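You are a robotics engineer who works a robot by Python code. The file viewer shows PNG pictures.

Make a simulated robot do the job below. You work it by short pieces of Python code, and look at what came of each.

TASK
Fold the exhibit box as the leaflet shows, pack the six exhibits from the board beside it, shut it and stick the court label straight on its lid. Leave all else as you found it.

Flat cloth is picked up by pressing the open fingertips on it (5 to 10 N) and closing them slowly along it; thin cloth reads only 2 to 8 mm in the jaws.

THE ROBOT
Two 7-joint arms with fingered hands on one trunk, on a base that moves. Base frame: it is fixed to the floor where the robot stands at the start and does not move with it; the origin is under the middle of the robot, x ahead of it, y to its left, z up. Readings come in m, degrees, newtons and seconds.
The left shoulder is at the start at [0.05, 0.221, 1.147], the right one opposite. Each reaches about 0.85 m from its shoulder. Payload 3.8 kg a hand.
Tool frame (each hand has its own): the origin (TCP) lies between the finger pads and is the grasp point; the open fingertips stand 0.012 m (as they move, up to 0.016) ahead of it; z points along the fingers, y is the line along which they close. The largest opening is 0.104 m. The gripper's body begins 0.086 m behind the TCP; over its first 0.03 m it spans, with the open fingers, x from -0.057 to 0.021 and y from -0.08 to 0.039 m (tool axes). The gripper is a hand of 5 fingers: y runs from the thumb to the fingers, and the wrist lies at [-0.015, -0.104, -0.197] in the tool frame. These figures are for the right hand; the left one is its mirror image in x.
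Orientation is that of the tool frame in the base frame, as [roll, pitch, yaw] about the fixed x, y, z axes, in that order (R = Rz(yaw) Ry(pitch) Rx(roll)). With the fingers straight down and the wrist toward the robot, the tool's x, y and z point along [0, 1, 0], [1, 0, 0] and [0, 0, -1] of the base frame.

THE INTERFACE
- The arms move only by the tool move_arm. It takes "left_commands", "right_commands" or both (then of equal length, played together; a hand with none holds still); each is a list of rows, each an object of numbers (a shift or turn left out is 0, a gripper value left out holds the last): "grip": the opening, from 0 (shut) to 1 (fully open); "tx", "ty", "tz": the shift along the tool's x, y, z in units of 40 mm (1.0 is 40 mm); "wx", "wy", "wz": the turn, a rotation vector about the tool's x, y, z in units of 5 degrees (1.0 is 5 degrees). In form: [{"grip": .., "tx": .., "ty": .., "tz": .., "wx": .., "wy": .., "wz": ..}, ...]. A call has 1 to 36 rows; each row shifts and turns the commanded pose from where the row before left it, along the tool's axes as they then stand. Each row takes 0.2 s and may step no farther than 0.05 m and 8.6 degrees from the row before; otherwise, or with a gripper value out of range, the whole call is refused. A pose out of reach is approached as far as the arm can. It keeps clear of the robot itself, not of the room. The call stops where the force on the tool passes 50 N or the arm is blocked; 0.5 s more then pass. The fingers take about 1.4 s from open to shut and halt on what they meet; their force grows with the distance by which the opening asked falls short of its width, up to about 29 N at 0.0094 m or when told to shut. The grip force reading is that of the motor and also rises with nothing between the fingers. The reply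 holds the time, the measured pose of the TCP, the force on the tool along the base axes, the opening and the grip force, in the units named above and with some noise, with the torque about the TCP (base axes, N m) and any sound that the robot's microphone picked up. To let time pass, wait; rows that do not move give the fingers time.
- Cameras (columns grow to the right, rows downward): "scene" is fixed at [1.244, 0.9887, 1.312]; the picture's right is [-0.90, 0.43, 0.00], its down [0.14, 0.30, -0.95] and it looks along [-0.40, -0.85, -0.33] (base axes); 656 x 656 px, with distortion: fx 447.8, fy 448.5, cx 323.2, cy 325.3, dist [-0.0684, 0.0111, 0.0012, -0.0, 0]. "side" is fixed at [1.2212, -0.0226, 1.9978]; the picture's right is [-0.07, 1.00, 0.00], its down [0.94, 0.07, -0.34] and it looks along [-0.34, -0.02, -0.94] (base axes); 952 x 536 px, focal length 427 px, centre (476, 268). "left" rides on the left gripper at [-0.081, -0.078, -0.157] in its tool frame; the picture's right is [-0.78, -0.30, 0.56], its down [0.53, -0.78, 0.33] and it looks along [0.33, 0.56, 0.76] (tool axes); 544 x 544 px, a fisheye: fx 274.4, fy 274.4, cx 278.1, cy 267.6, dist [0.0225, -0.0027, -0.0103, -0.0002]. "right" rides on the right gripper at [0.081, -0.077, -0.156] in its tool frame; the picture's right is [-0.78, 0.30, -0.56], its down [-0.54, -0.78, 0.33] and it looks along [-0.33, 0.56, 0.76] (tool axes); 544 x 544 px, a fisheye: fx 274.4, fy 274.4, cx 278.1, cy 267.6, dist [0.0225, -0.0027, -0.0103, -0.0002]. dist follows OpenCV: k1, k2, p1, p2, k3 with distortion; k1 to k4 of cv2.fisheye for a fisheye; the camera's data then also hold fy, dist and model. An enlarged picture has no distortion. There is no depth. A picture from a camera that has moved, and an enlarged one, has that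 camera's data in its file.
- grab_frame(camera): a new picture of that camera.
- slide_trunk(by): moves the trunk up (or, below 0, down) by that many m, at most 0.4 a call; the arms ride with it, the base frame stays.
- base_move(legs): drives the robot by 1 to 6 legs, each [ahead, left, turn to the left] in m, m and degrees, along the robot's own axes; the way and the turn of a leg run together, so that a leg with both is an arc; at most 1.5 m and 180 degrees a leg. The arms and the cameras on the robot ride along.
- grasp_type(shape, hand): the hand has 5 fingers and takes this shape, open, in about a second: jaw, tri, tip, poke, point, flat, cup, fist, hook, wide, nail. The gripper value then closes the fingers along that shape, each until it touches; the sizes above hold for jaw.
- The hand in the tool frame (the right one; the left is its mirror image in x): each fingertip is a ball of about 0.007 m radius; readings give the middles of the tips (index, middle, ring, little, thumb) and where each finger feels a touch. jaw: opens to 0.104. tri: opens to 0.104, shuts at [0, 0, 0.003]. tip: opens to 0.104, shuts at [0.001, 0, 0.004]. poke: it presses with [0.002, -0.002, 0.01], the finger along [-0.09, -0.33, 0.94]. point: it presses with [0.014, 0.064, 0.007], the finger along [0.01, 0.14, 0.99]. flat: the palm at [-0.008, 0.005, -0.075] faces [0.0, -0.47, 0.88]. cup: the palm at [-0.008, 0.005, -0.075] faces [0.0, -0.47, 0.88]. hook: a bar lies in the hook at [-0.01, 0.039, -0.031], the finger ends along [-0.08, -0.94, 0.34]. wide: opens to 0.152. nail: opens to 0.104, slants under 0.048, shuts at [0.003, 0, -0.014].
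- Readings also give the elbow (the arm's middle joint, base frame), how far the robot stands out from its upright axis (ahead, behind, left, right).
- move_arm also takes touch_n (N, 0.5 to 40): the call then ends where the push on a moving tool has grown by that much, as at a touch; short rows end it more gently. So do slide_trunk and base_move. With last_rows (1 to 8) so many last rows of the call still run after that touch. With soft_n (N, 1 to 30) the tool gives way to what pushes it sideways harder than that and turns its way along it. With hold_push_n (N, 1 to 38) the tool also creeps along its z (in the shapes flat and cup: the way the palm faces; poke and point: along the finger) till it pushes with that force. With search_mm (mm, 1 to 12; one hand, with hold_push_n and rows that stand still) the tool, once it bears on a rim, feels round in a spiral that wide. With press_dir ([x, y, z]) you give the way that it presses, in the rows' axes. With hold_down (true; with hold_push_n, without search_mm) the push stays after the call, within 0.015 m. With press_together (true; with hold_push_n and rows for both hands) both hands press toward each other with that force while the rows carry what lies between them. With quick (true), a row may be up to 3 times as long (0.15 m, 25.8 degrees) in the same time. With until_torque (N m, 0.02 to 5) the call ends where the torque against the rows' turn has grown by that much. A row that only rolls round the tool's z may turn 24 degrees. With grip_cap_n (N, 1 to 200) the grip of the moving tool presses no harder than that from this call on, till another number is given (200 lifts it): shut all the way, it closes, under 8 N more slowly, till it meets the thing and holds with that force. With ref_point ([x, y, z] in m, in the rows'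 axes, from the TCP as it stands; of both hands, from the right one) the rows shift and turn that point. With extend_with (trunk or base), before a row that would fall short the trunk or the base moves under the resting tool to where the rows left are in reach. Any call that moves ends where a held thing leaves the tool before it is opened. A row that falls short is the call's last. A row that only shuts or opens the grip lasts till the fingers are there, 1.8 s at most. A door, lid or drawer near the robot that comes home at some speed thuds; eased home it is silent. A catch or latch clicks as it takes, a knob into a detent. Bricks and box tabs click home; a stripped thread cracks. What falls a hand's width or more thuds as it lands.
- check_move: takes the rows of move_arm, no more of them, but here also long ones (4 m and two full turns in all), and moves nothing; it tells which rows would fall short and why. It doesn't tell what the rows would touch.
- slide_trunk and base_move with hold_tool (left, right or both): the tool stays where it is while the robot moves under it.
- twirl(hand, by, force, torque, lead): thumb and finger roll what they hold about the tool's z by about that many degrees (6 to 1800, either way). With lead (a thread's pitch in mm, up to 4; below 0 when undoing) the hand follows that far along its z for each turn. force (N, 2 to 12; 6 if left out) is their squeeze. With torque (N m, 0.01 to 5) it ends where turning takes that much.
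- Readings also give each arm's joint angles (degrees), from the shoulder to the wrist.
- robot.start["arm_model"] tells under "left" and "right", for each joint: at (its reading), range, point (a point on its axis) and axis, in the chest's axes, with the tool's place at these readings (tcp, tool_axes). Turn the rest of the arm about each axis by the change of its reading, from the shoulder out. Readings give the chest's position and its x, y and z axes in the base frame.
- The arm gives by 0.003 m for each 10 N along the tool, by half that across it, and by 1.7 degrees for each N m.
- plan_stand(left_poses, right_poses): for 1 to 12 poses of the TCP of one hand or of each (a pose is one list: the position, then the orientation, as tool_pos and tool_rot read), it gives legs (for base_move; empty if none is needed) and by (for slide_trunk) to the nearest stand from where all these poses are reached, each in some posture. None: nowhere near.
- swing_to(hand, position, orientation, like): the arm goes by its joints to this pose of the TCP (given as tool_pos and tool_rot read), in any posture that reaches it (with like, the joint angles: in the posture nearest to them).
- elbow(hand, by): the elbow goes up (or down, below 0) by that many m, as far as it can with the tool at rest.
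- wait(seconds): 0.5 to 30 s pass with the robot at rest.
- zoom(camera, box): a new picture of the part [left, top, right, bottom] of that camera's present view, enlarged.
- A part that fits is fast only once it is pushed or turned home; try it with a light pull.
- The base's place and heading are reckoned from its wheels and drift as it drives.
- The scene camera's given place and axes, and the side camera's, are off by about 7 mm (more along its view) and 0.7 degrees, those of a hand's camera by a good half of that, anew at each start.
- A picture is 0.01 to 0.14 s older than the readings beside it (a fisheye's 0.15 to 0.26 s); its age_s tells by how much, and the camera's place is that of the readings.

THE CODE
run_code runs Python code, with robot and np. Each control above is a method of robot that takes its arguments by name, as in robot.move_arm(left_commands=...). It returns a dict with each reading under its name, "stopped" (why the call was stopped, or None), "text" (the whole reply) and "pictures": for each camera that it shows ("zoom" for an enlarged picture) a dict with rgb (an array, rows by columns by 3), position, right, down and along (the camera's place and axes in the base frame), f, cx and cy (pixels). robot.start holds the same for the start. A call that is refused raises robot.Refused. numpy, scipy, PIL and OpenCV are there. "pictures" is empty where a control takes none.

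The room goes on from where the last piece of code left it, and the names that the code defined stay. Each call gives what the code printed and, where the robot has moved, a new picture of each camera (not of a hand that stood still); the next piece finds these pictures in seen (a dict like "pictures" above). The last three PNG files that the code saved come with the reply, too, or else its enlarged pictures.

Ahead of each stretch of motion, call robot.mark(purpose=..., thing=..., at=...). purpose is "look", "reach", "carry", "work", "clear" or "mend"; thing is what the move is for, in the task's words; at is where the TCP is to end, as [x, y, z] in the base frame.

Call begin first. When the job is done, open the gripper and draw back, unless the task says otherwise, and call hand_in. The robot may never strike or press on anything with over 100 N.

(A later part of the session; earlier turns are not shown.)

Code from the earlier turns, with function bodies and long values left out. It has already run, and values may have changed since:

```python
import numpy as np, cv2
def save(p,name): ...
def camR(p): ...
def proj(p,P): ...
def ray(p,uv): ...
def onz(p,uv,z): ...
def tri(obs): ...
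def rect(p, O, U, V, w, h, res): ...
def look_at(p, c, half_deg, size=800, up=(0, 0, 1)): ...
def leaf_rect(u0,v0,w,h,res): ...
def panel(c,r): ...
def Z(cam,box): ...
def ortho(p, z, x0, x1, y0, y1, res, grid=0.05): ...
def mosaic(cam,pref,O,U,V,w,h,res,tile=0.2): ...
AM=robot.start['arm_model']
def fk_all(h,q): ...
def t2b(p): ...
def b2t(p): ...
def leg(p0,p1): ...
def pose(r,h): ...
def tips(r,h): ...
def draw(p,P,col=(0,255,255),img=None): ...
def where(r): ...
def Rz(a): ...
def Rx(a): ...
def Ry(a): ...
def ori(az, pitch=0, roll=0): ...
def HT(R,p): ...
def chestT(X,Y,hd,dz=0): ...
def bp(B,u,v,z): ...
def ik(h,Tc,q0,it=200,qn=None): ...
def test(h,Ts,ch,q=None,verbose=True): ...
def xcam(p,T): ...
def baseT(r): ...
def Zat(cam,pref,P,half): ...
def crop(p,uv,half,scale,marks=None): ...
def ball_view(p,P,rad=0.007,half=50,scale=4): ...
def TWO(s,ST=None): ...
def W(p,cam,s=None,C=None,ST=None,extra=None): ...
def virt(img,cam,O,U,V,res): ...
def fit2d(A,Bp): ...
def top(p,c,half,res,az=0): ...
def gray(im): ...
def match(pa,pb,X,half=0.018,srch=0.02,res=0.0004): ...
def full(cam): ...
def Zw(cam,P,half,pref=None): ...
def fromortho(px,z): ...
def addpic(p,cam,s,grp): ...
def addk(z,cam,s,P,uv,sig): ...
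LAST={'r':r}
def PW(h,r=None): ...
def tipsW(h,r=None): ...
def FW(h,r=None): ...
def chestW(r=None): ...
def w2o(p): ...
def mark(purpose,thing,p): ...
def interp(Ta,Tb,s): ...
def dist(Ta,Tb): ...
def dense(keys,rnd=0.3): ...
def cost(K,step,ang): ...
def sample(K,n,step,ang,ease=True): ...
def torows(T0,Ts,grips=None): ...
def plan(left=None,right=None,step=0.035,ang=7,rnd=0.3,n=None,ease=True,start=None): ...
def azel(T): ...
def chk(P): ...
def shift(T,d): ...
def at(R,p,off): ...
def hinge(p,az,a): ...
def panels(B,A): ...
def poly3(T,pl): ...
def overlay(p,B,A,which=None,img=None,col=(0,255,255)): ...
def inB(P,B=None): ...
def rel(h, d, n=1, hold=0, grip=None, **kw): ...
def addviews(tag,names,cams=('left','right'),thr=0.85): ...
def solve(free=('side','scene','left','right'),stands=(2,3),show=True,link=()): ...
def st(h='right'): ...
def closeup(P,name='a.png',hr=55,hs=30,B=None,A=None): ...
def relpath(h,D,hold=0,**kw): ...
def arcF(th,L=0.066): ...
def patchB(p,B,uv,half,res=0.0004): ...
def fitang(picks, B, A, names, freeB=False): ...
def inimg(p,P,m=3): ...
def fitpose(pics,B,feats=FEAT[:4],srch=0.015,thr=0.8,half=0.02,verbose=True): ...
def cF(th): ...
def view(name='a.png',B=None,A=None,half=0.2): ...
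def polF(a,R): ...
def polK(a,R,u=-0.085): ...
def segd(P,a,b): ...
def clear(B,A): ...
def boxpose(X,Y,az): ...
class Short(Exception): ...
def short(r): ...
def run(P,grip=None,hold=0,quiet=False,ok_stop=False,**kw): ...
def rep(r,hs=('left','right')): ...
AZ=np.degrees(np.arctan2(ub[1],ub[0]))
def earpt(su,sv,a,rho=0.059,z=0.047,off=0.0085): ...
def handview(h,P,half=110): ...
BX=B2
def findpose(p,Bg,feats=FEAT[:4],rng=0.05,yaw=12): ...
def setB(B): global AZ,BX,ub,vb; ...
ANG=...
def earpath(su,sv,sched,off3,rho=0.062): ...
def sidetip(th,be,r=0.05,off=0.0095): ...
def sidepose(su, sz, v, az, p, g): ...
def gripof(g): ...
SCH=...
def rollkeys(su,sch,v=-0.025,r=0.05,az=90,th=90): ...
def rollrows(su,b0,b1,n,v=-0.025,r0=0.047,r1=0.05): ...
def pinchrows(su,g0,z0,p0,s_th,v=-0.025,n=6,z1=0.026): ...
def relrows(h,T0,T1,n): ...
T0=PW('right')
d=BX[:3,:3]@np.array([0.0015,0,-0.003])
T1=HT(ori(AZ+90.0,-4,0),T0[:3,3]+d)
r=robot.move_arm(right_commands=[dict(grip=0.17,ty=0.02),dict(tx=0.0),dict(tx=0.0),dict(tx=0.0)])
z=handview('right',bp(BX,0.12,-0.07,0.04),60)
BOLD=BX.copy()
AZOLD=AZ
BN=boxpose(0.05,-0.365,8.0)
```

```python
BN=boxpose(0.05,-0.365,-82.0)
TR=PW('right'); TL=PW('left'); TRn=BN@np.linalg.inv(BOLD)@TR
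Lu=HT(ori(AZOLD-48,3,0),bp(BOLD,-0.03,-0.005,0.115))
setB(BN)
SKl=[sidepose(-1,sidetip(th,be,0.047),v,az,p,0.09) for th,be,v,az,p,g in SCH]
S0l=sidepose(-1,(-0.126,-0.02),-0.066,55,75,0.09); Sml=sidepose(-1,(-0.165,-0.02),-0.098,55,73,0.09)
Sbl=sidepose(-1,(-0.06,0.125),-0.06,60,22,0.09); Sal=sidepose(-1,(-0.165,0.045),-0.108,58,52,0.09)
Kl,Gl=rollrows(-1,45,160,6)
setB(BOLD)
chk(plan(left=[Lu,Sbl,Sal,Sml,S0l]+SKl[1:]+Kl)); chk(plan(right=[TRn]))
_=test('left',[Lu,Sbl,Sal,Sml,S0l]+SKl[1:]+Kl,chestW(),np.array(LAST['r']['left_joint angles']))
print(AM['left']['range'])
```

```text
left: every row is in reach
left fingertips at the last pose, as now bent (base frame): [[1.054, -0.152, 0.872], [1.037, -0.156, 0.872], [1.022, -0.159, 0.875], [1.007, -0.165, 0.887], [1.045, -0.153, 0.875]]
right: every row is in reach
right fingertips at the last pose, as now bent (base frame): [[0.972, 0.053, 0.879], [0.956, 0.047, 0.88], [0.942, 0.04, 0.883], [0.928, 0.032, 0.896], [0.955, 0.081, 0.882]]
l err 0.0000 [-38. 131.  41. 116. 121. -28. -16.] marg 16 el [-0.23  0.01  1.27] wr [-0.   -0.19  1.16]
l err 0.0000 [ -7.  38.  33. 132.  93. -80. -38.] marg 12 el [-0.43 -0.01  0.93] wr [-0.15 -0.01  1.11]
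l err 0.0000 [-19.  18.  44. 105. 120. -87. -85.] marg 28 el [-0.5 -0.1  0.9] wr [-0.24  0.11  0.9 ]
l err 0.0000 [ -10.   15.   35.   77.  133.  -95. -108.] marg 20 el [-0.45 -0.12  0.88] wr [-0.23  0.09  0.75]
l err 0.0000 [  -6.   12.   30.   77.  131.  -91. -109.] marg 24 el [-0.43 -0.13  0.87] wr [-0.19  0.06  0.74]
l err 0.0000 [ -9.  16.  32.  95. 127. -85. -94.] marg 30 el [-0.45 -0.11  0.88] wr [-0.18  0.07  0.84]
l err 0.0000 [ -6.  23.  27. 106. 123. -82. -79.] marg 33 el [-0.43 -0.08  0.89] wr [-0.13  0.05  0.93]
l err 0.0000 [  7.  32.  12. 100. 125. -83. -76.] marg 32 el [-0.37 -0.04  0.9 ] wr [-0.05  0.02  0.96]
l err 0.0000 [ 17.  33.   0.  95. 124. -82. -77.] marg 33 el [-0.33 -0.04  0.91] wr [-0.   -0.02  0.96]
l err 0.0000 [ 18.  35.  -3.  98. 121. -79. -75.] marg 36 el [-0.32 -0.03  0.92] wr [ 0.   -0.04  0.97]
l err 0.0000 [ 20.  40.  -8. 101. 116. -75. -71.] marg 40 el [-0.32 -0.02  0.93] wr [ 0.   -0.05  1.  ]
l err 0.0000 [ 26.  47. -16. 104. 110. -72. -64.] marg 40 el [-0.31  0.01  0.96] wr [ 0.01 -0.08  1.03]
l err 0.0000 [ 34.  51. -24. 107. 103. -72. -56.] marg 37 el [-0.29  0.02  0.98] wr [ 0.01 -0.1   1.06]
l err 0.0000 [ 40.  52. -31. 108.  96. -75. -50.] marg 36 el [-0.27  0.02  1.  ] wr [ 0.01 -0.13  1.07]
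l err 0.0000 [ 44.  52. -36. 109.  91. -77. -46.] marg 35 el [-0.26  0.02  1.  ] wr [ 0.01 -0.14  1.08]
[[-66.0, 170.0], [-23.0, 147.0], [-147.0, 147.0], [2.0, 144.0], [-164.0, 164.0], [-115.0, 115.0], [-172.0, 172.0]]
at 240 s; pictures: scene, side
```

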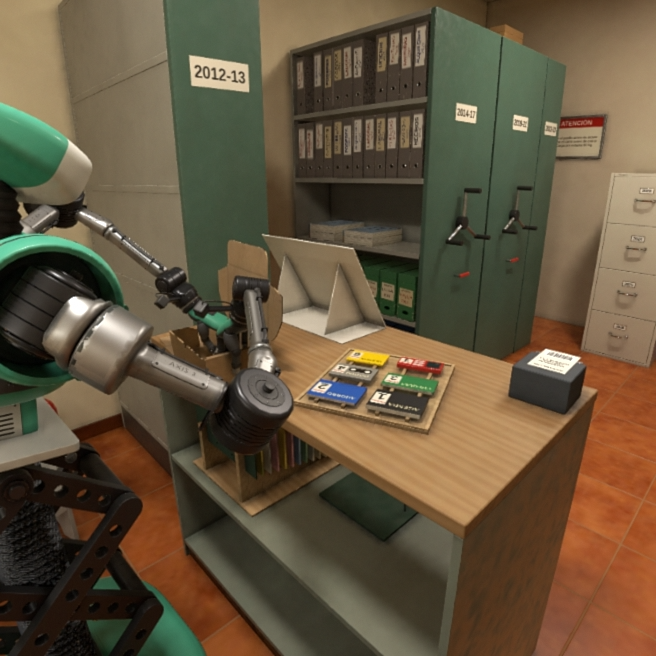

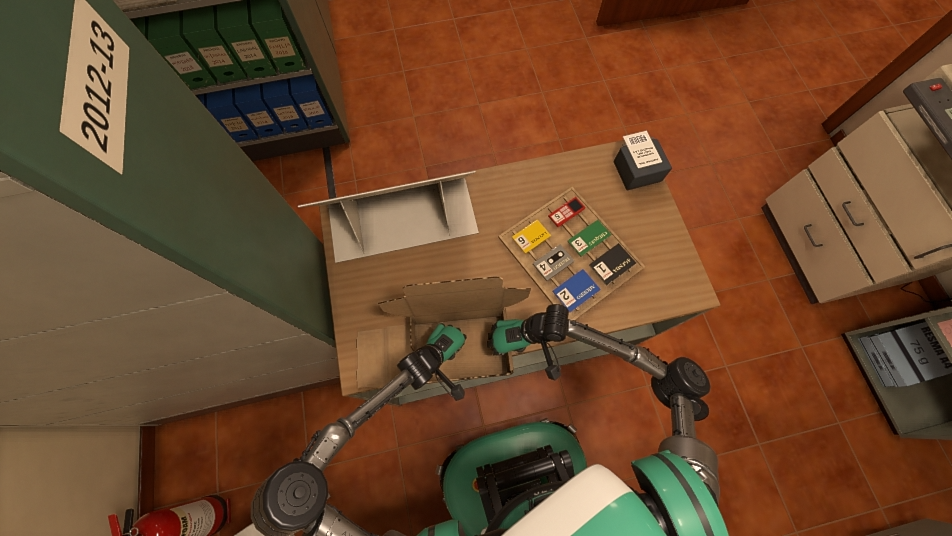

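```python
mark('carry','exhibit box',TRn)
t=PW('left')[:3,:3].T@np.array([0,0,0.014])/0.04
r=robot.move_arm(left_commands=[dict(tx=float(t[0]),ty=float(t[1]),tz=float(t[2]))]*2,right_commands=[dict(grip=0.03),dict(tx=0.0)]); LAST['r']=r; rep(r)
TR=PW('right'); TRn=BN@np.linalg.inv(BOLD)@TR
P=plan(left=[Lu,Sbl],right=[TR,TR,TRn],step=0.025,rnd=0.3)
# the box starts to turn only once the left fingers are above the walls
n=len(P['left'][1]); zs=[T[2,3] for T in P['left'][1]]; k0=next(i for i,z in enumerate(zs) if z>0.94); print(n,k0)
fs=np.clip((np.arange(n)-k0)/(n-1-k0),0,1); fs=fs*fs*(3-2*fs)
P['right']=(TR,[interp(TR,TRn,f) for f in fs])
r=run(P,grip={'left':gripof(0.09)}); st('right')
setB(BN); a,b=view(half=0.25); save(overlay(a,BX,ANG),'a.png')
```

```text
t 241.1 stopped:  {'right_touch': [[0.0052, 0.0043, 0.0042], [-0.0112, 0.0042, 0.0049], [-0.0278, 0.004, 0.0014], [-0.0432, 0.0033, -0.0122], [0.0004, -0.0056, 0.0022]]}
  left [ 0.0499 -0.3078  0.8819] az,roll,pitch [-49.1   0.1  -0.1] F [-0.5 -0.3 -0.6] gap 0.0 gf 29.4 q [-50. 136.  40. 115.  92. -21.  14.]
  right [ 0.0164 -0.4447  0.8845] az,roll,pitch [82.4  0.  -3.7] F [-1.4 -0.5 -0.3] gap 0.0071 gf 14.7 q [ 55.  37. -50. 111.  73. -78. -22.]
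12 3
t 244.0 stopped:  {'right_touch': [[0.0052, 0.0048, 0.0044], [-0.0098, 0.0029, 0.004], None, None, [0.0003, -0.0052, 0.0018]]}
  left [-0.0578 -0.1527  0.9616] az,roll,pitch [-52.3   0.2  22.1] F [ 0.5 -0.  -0.2] gap 0.0729 gf 0.1 q [-41.  63.  49. 132. 113. -53. -45.]
  right [ 0.0491 -0.485   0.8841] az,roll,pitch [97.9 -0.3 -3.6] F [-0.8 -0.1  1.9] gap 0.0043 gf 6.0 q [ 58.  37. -48.  99.  85. -85. -47.]
   tips [[0.148, 0.0115, 0.0272], [0.1671, 0.0222, 0.0306]] [0.0059, 0.0099, 0.005] Fbox [ 0.2 -0.8  1.9] touch [[0.0052, 0.0048, 0.0044], [-0.0098, 0.0029, 0.004], None, None, [0.0003, -0.0052, 0.0018]]
at 244 s; pictures: scene, right, left, side, a.png
```

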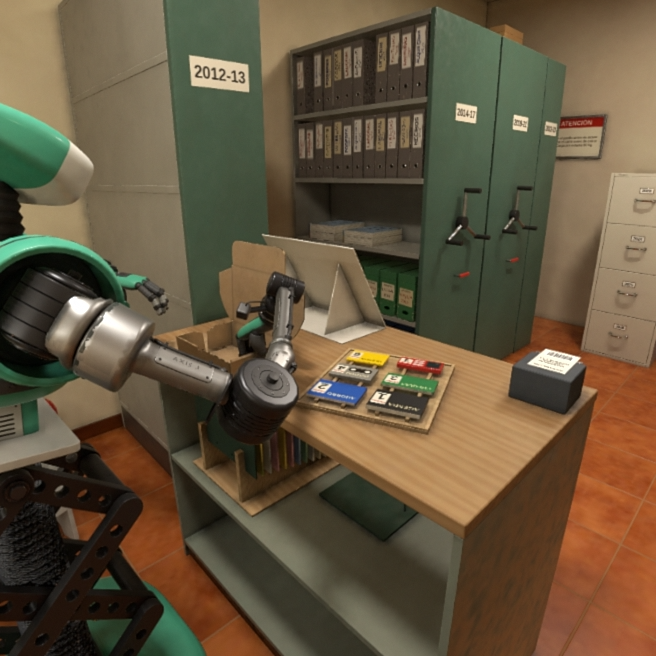

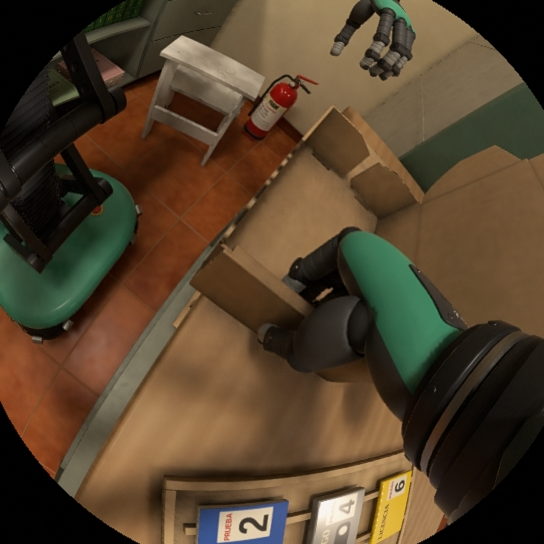

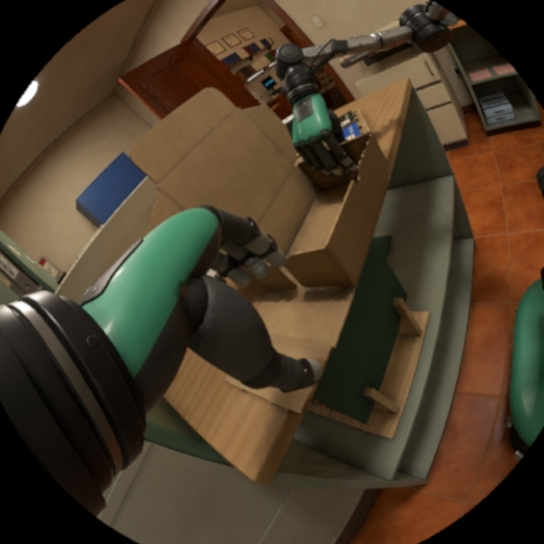

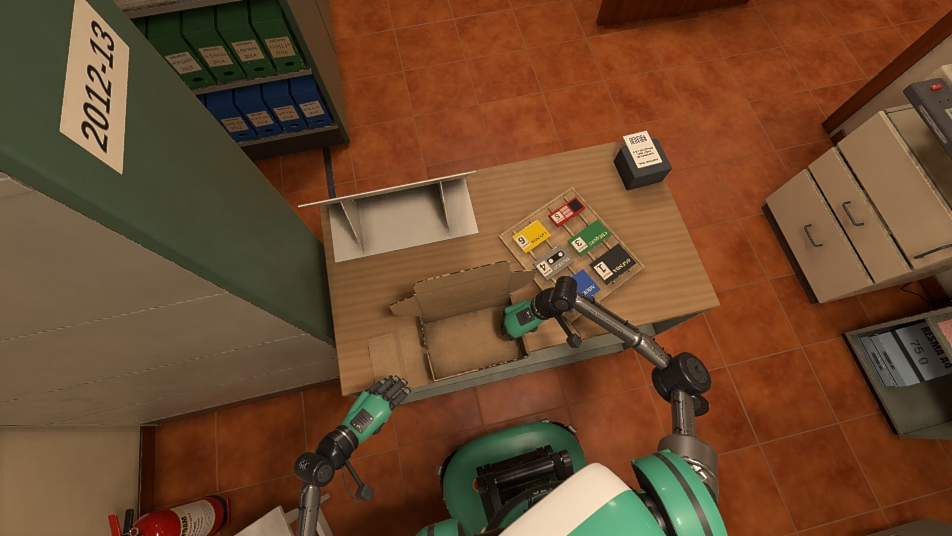

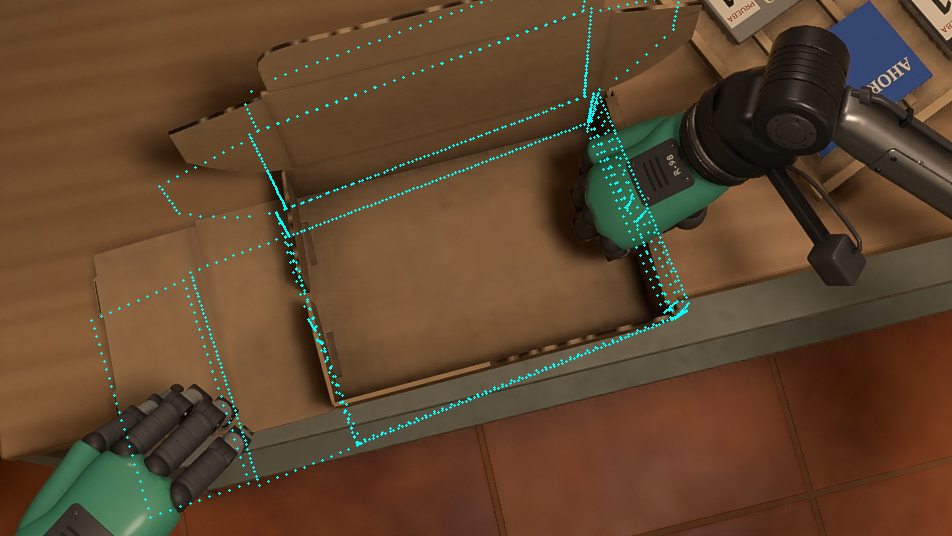

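```python
T0=PW('right'); T1=HT(Rz(3)@T0[:3,:3],T0[:3,3]+[-0.002,0,0.001])
rows=relrows('right',T0,T1,3); rows[0]['grip']=0.0
r=robot.move_arm(right_commands=rows+[dict(tx=0.0)]*2); LAST['r']=r; rep(r,['right']); st('right')
a,b=view(half=0.25); save(overlay(a,BX,ANG),'a.png'); save(a['rgb'],'b.png')
```

```text
t 245.9 stopped:  {'left_mean force': [0.2, 0.06, -0.11], 'right_mean force': [0.0, 0.06, 0.08], 'right_touch': [[0.0083, 0.0055, 0.0049], [-0.0101, 0.0032, 0.0043], [-0.0268, 0.0006, 0.0], None, [0.0015, -0.0047, 0.0028]]}
  right [ 0.045  -0.4855  0.8861] az,roll,pitch [100.9   0.   -3.5] F [0.2 0.7 0.4] gap 0.0024 gf 29.2 q [ 58.  37. -48.  99.  86. -86. -49.]
   tips [[0.1097, -0.0288, 0.0296], [0.1282, -0.0236, 0.0334]] [0.0066, 0.0096, 0.0047] Fbox [-0.7  0.3  0.4] touch [[0.0083, 0.0055, 0.0049], [-0.0101, 0.0032, 0.0043], [-0.0268, 0.0006, 0.0], None, [0.0015, -0.0047, 0.0028]]
at 246 s; pictures: scene, right, side, a.png, b.png
```

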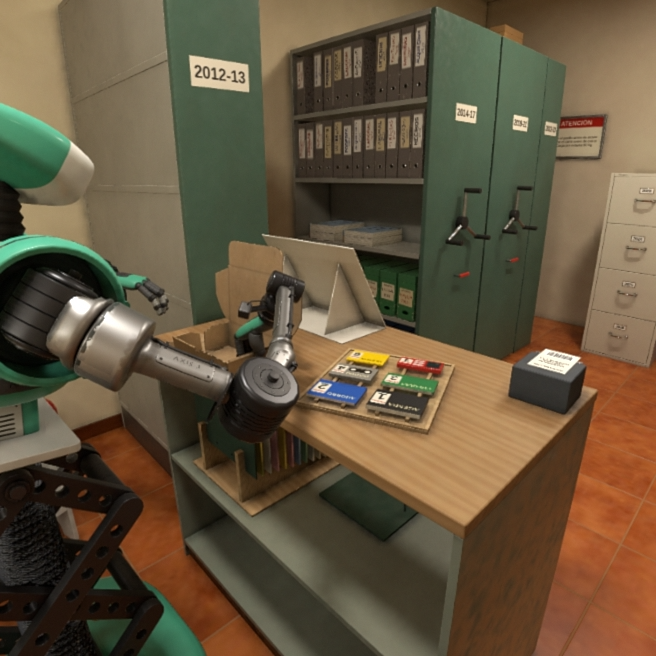

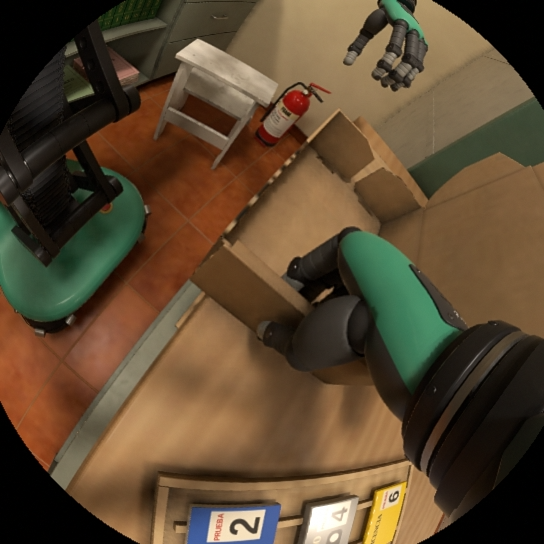

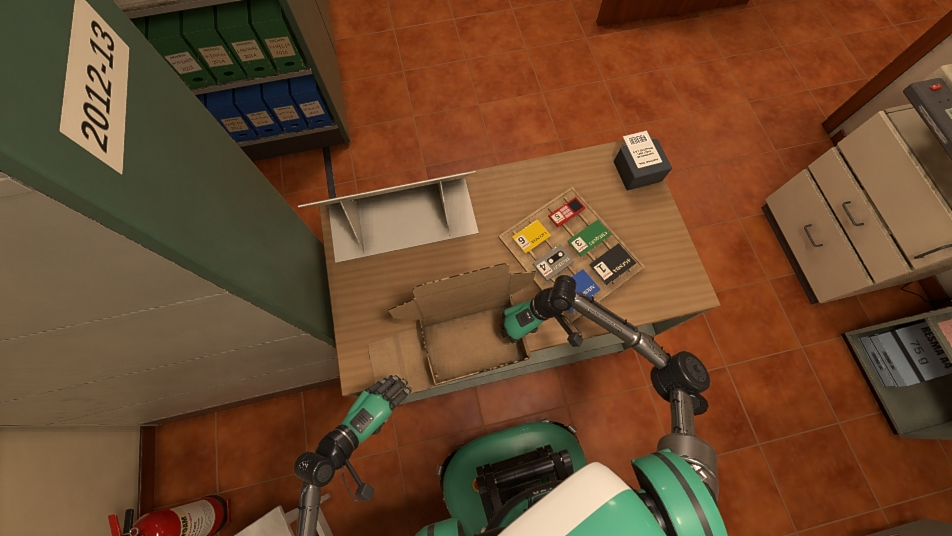

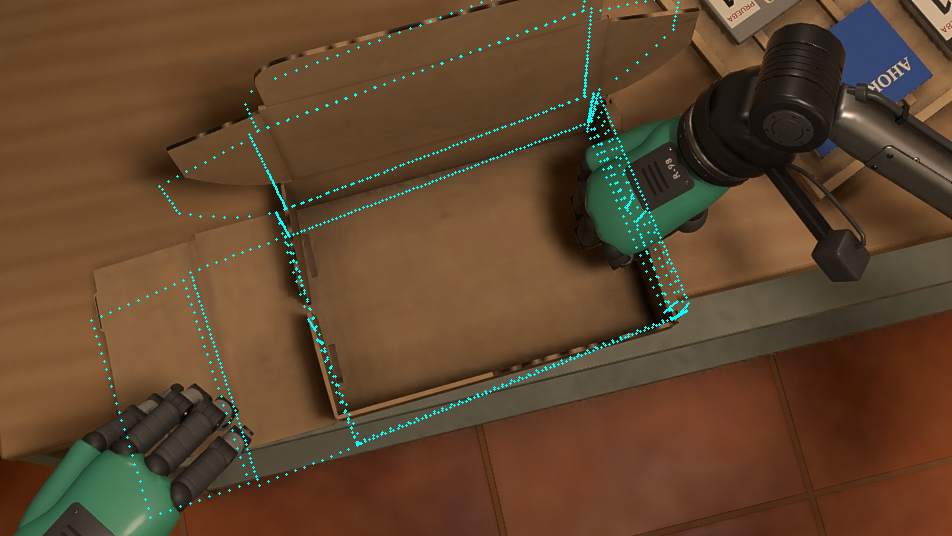

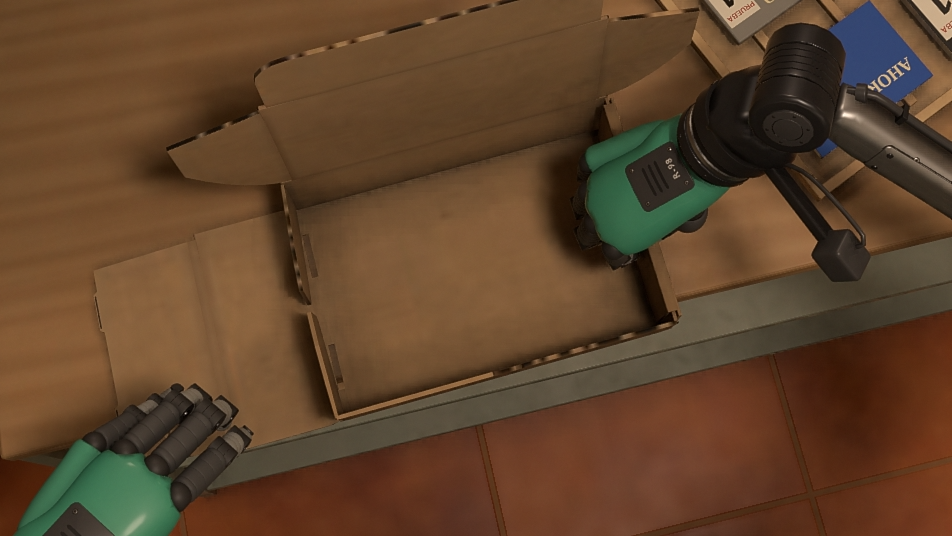

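```python
T0=PW('right'); T1=HT(Rz(7)@T0[:3,:3],T0[:3,3]+[0.005,0.003,0.0])
r=robot.move_arm(right_commands=relrows('right',T0,T1,4)); LAST['r']=r; rep(r,['right']); st('right')
a,b=view(half=0.22); save(overlay(a,BX,ANG),'a.png'); save(a['rgb'],'b.png'); PA=a
```

```text
t 247.1 stopped:  {'right_touch': [[0.0058, 0.0062, 0.0048], [-0.0102, 0.0026, 0.0043], [-0.0252, -0.0013, 0.0], None, [0.0007, -0.0048, 0.0023]]}
  right [ 0.0525 -0.481   0.8842] az,roll,pitch [108.    0.   -3.1] F [ 0.3  0.  -0.4] gap 0.0016 gf 29.4 q [ 60.  34. -49.  94.  88. -89. -57.]
   tips [[0.1062, -0.02, 0.0271], [0.1241, -0.0123, 0.0314]] [0.0047, 0.0102, 0.0053] Fbox [ 0.   0.3 -0.4] touch [[0.0058, 0.0062, 0.0048], [-0.0102, 0.0026, 0.0043], [-0.0252, -0.0013, 0.0], None, [0.0007, -0.0048, 0.0023]]
at 247 s; pictures: scene, right, side, a.png, b.png
```

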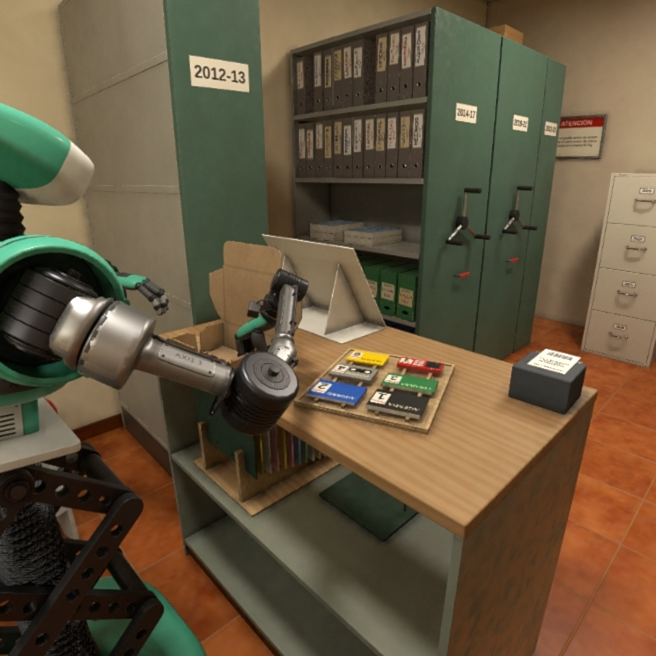

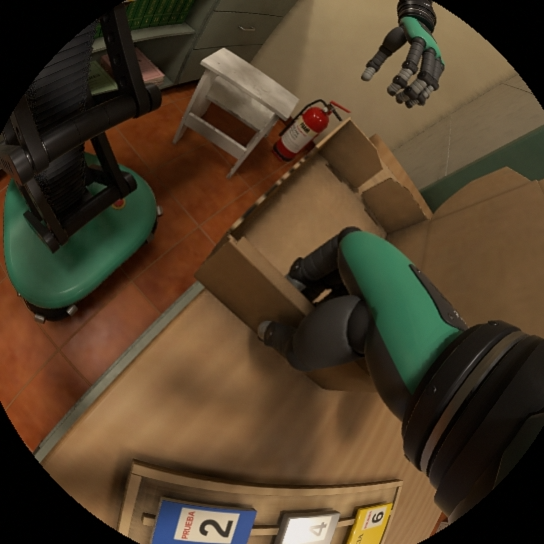

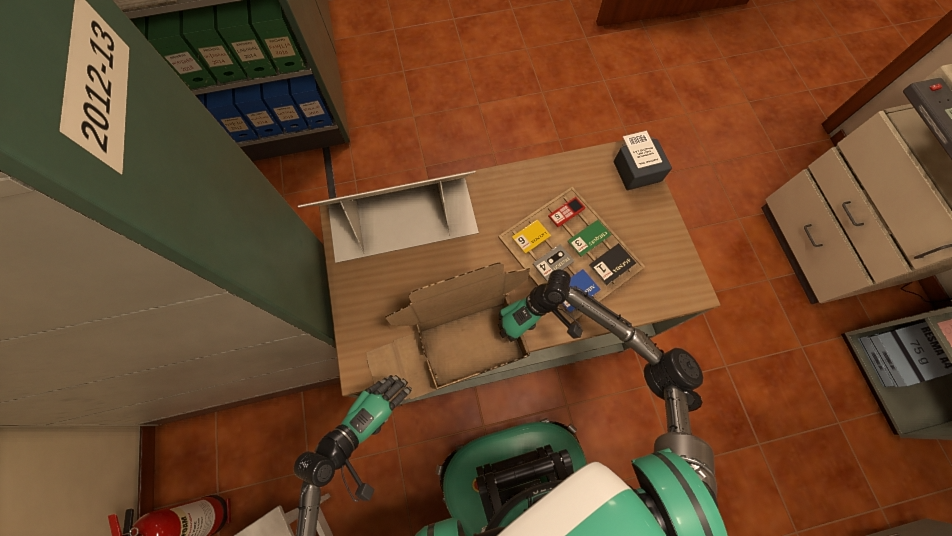

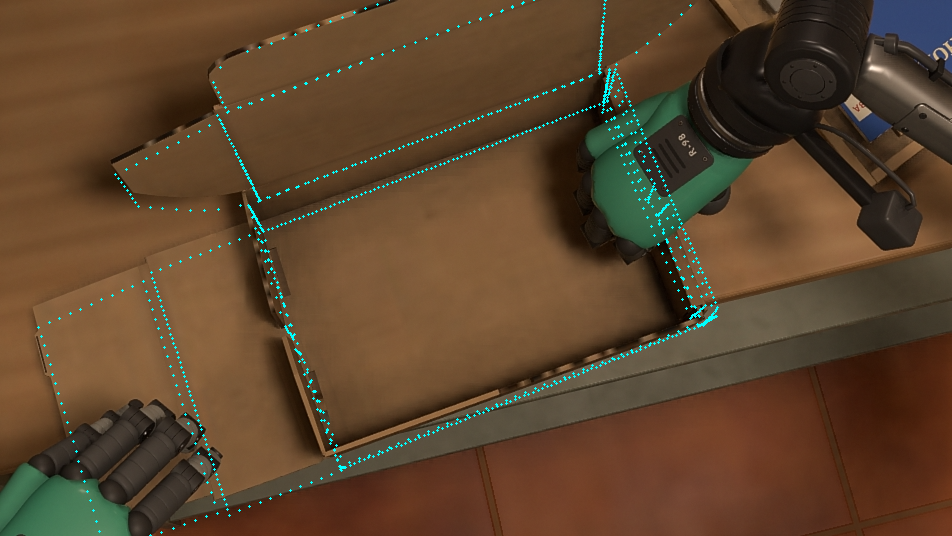

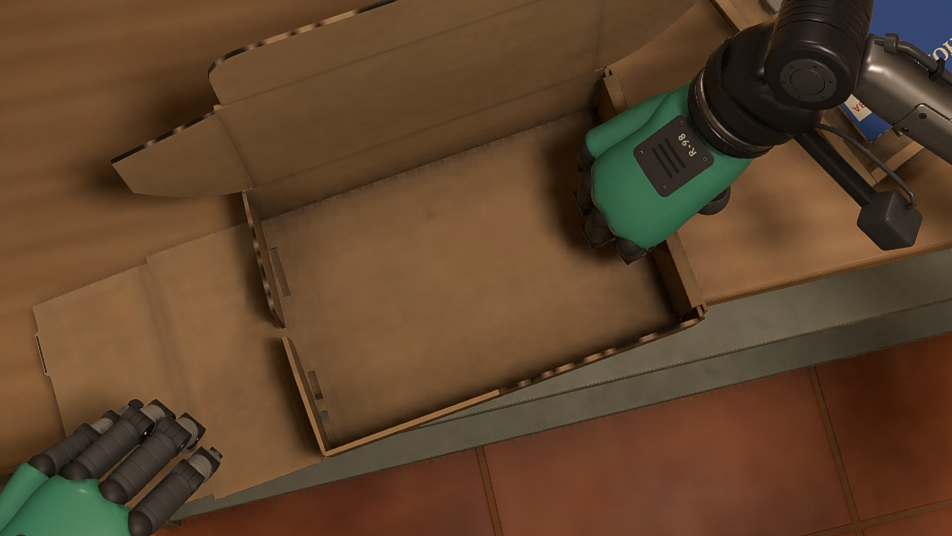

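```python
picks=[(PA,'RR',(0.0715,-0.0735),(34,306)),(PA,'SR',(0.074,-0.0808),(146,257)),(PA,'SR',(0.074,0.0808),(215,499)),(PA,'F',(0.0728,-0.121),(325,453)),(PA,'F',(0.0728,0.121),(703,316)),(PA,'K',(0.074,0.121),(245,191)),(PA,'DR',(0.064,0.126),(112,163)),(PA,'L',(0.1555,0.1135),(216,107))]
A2_,B2_=fitang(picks,BX,ANG,['F','K','L'],freeB=True); print(np.round(B2_[:3,3],4),np.degrees(np.arctan2(B2_[1,1],B2_[0,1])))
print('panel corner X',bp(B2_,-0.276,-0.0735,0))
print(np.round([bp(B2_,-u,v,0)[0] for u,v in [(0.251,-0.066),(0.26,-0.052),(0.272,-0.04),(0.292,-0.035)]],3))
```

```text
{'F': 81.8, 'K': 63.6, 'L': 40.4} res mm [ 6.2  5.7  1.3  3.1  3.1 32.1 30.3 16.5] [-5.63 11.93 -0.3 ]
[ 0.061  -0.3578  0.8512] 7.7028476174247285
panel corner X [-0.04880291 -0.09410806  0.85120831]
[-0.038 -0.025 -0.015 -0.013]
at 247 s; pictures: none, as the robot has not moved
```

```python
picks[6]=(PA,'DR',(0.064,-0.126),(112,163))
A2_,B2_=fitang(picks,BX,ANG,['F','K','L'],freeB=True); print(np.round(B2_[:3,3],4),np.degrees(np.arctan2(B2_[1,1],B2_[0,1])))
print('panel corner X',bp(B2_,-0.276,-0.0735,0))
print(np.round([bp(B2_,-u,v,0)[0] for u,v in [(0.251,-0.066),(0.26,-0.052),(0.272,-0.04),(0.292,-0.035)]],3))
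save(overlay(PA,B2_,A2_),'a.png')
```

```text
{'F': 87.6, 'K': 88.4, 'L': -1.8} res mm [0.9 0.5 0.6 0.6 1.6 0.6 0.7 0.4] [-2.64  4.45 -1.99]
[ 0.054  -0.3618  0.8512] 6.007880813801817
panel corner X [-0.0479397  -0.09497636  0.85120831]
[-0.038 -0.025 -0.014 -0.011]
at 247 s; pictures: a.png
```

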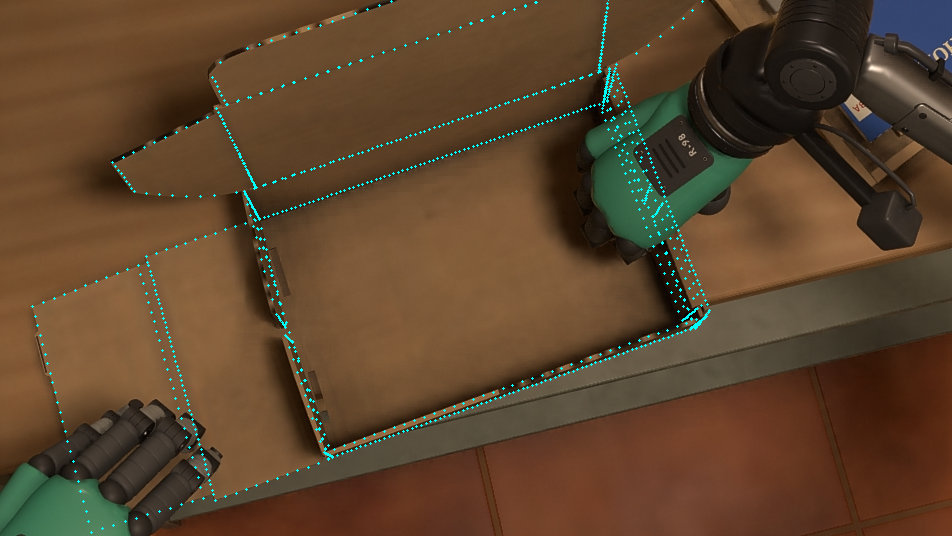

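```python
setB(B2_); ANG.update(A2_)
SCHl=[(0,0,-0.071,55,75,0.09),(22,10,-0.066,60,68,0.09),(52,22,-0.055,70,60,0.09),(76,28,-0.038,84,57,0.09),(90,45,-0.025,90,55,0.09)]
SKl=[sidepose(-1,sidetip(th,be,0.047),v,az,p,0.09) for th,be,v,az,p,g in SCHl]
S0l=sidepose(-1,(-0.126,-0.02),-0.072,55,75,0.09); Sml=sidepose(-1,(-0.165,-0.02),-0.104,55,73,0.09)
Sal=sidepose(-1,(-0.165,0.045),-0.112,58,52,0.09)
mark('reach','exhibit box',S0l)
r=robot.move_arm(right_commands=[dict(grip=0.2),dict(tx=0.0)]); LAST['r']=r
TR=PW('right')
R1=HT(ori(AZ+96,0,0),TR[:3,3]+[0,0,0.075]); R2=HT(ori(AZ+55),bp(BX,0.035,-0.005,0.105)); HR=HT(ori(AZ+46),bp(BX,0.02,-0.002,0.018))
P=plan(left=[Sal,Sml,S0l],right=[R1,R2,HR],step=0.028,rnd=0.25)
n=len(P['right'][1]); k0=next(i for i,T in enumerate(P['right'][1]) if T[2,3]>0.945); print(n,k0)
gr=[None]*n; gr[k0]=0.0
run(P,grip={'right':gr}); st('right'); print(np.round(tipsW('left'),3))
mark('work','exhibit box',bp(BX,0.02,-0.002,0.008))
r=rel('right',[0,0,-0.02],n=4,touch_n=3)
r=rel('right',[0,0,0],n=4,hold_push_n=20,hold_down=True); st('right')
a,b=view(half=0.25); save(overlay(a,BX,ANG),'a.png')
z=handview('left',bp(BX,-0.24,-0.04,0.0),110); save(overlay(z,BX,ANG,['RR','SR','PR']),'b.png')
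```

```text
13 2
t 251.7 stopped:  {}
  left [-0.0474 -0.1085  0.7882] az,roll,pitch [-49.   -0.2  74.9] F [0.4 0.1 0.2] gap 0.0729 gf 0.1 q [  -7.   22.   20.   74.  142.  -87. -114.]
  right [ 0.0524 -0.3819  0.867 ] az,roll,pitch [51.9  0.  -0.1] F [-0.4 -0.4 -0.2] gap 0.0 gf 29.2 q [ 55.  29. -57. 109.  48. -72.  15.]
   tips [[0.0114, -0.0054, 0.0124], [0.0196, -0.0026, 0.0147]] [0.007, 0.0049, 0.0034] Fbox [ 0.4 -0.5 -0.2] touch None
[[-0.042 -0.124  0.83 ]
 [-0.029 -0.113  0.831]
 [-0.019 -0.099  0.832]
 [-0.016 -0.08   0.834]
 [-0.054 -0.102  0.743]]
t 252.7 stopped: stopped in row 2 (right hand): the force on the tool changed by as much as was asked; the  {}
  right [ 0.053  -0.382   0.8651] az,roll,pitch [52.  0.  0.] F [-0.3 -0.1  1.8] gap 0.0 gf 29.1 q [ 55.  29. -57. 109.  47. -72.  15.]
t 254.0 stopped:  {'left_mean force': [0.35, -0.36, -0.26], 'right_mean force': [-3.64, -1.03, 14.3], 'right_still pressing with': 20}
  right [ 0.0539 -0.3804  0.8653] az,roll,pitch [51.9 -0.2  0.8] F [ 2.2  0.8 18.5] gap 0.0 gf 28.9 q [ 55.  29. -57. 108.  47. -71.  14.]
   tips [[0.0131, -0.0054, 0.0112], [0.0179, 0.0028, 0.0148]] [0.0061, 0.0015, 0.0029] Fbox [-0.6  2.3 18.5] touch None
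at 255 s; pictures: scene, right, left, side, a.png, b.png
```

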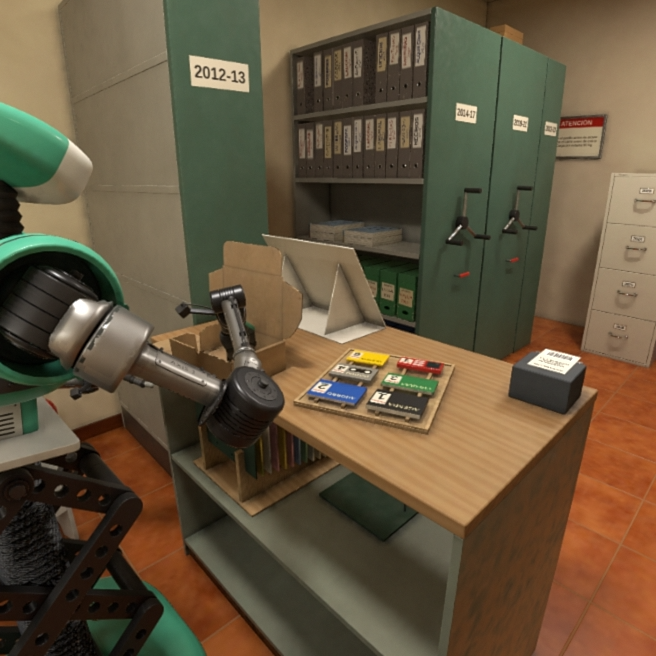

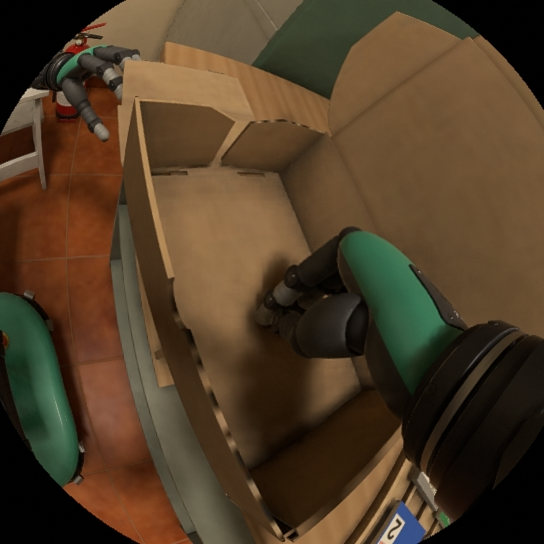

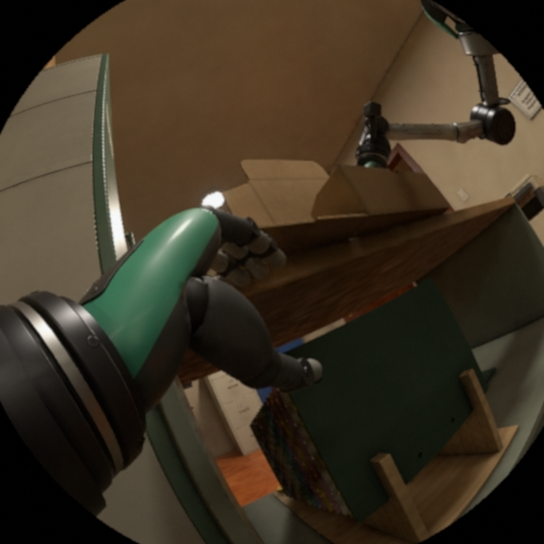

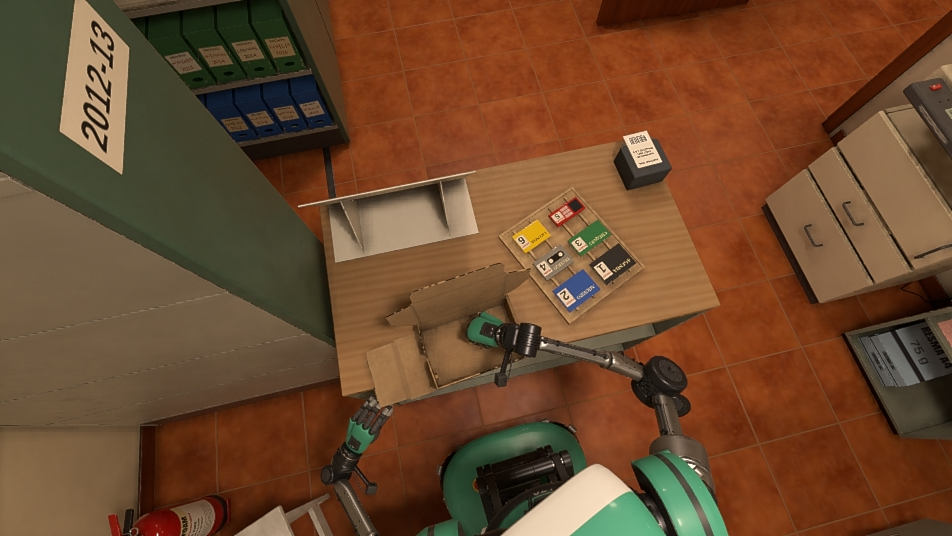

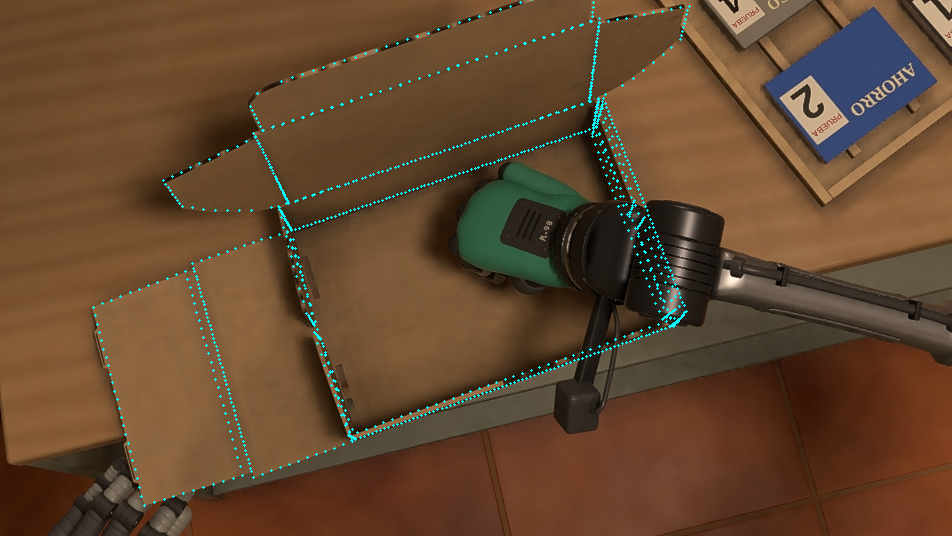

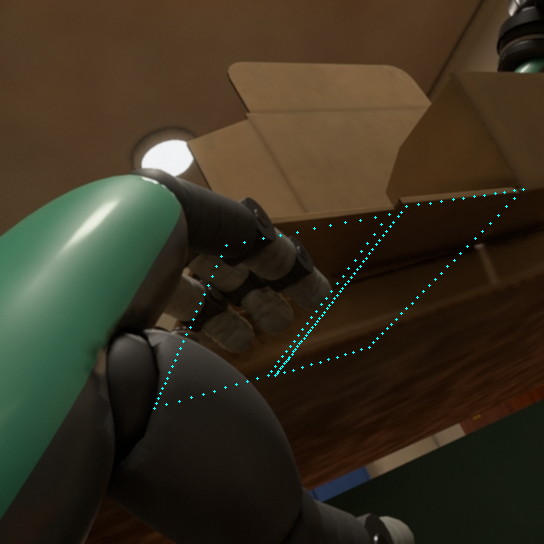

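```python
mark('work','exhibit box',SKl[-1])
run(plan(left=SKl[1:3],step=0.014,rnd=0.3),quiet=True); st('left')
if LAST['r'].get('left_touch'):
    r=run(plan(left=SKl[3:],step=0.012,rnd=0.3),touch_n=6,ok_stop=True); st('left')
A_=dict(ANG,SR=90,PR=22,RR=22)
z=handview('left',bp(BX,-0.12,0.0,0.07),150); save(overlay(z,BX,A_,['RR','SR','PR']),'a.png')
a=W(Zw('side',bp(BX,-0.1,0.0,0.06),45),'side'); save(overlay(a,BX,A_,['RR','SR','PR']),'c.png')
```

```text
tips [[-0.1927, -0.0535, 0.1071], [-0.2383, -0.0639, 0.0281]] [-0.006, 0.0452, 0.0037] Fbox [-1.7  0.5 -0.4] touch [[-0.0095, 0.048, 0.0108], None, None, None, None]
t 262.5 stopped:  {'left_touch': [None, [0.01, 0.0444, 0.012], None, None, None], 'right_still pressing with': 20}
  left [ 0.0199 -0.2383  0.9375] az,roll,pitch [-83.9   0.3  54.9] F [-0.5  2.5  0. ] gap 0.0726 gf 0.0 q [ 20.  40.  -7.  92. 132. -80. -82.]
   tips [[-0.0973, -0.0271, 0.1211], [-0.1506, -0.021, 0.0466]] [-0.006, 0.0452, 0.0037] Fbox [-2.5 -0.3  0. ] touch [None, [0.01, 0.0444, 0.012], None, None, None]
at 263 s; pictures: scene, left, side, a.png, c.png
```

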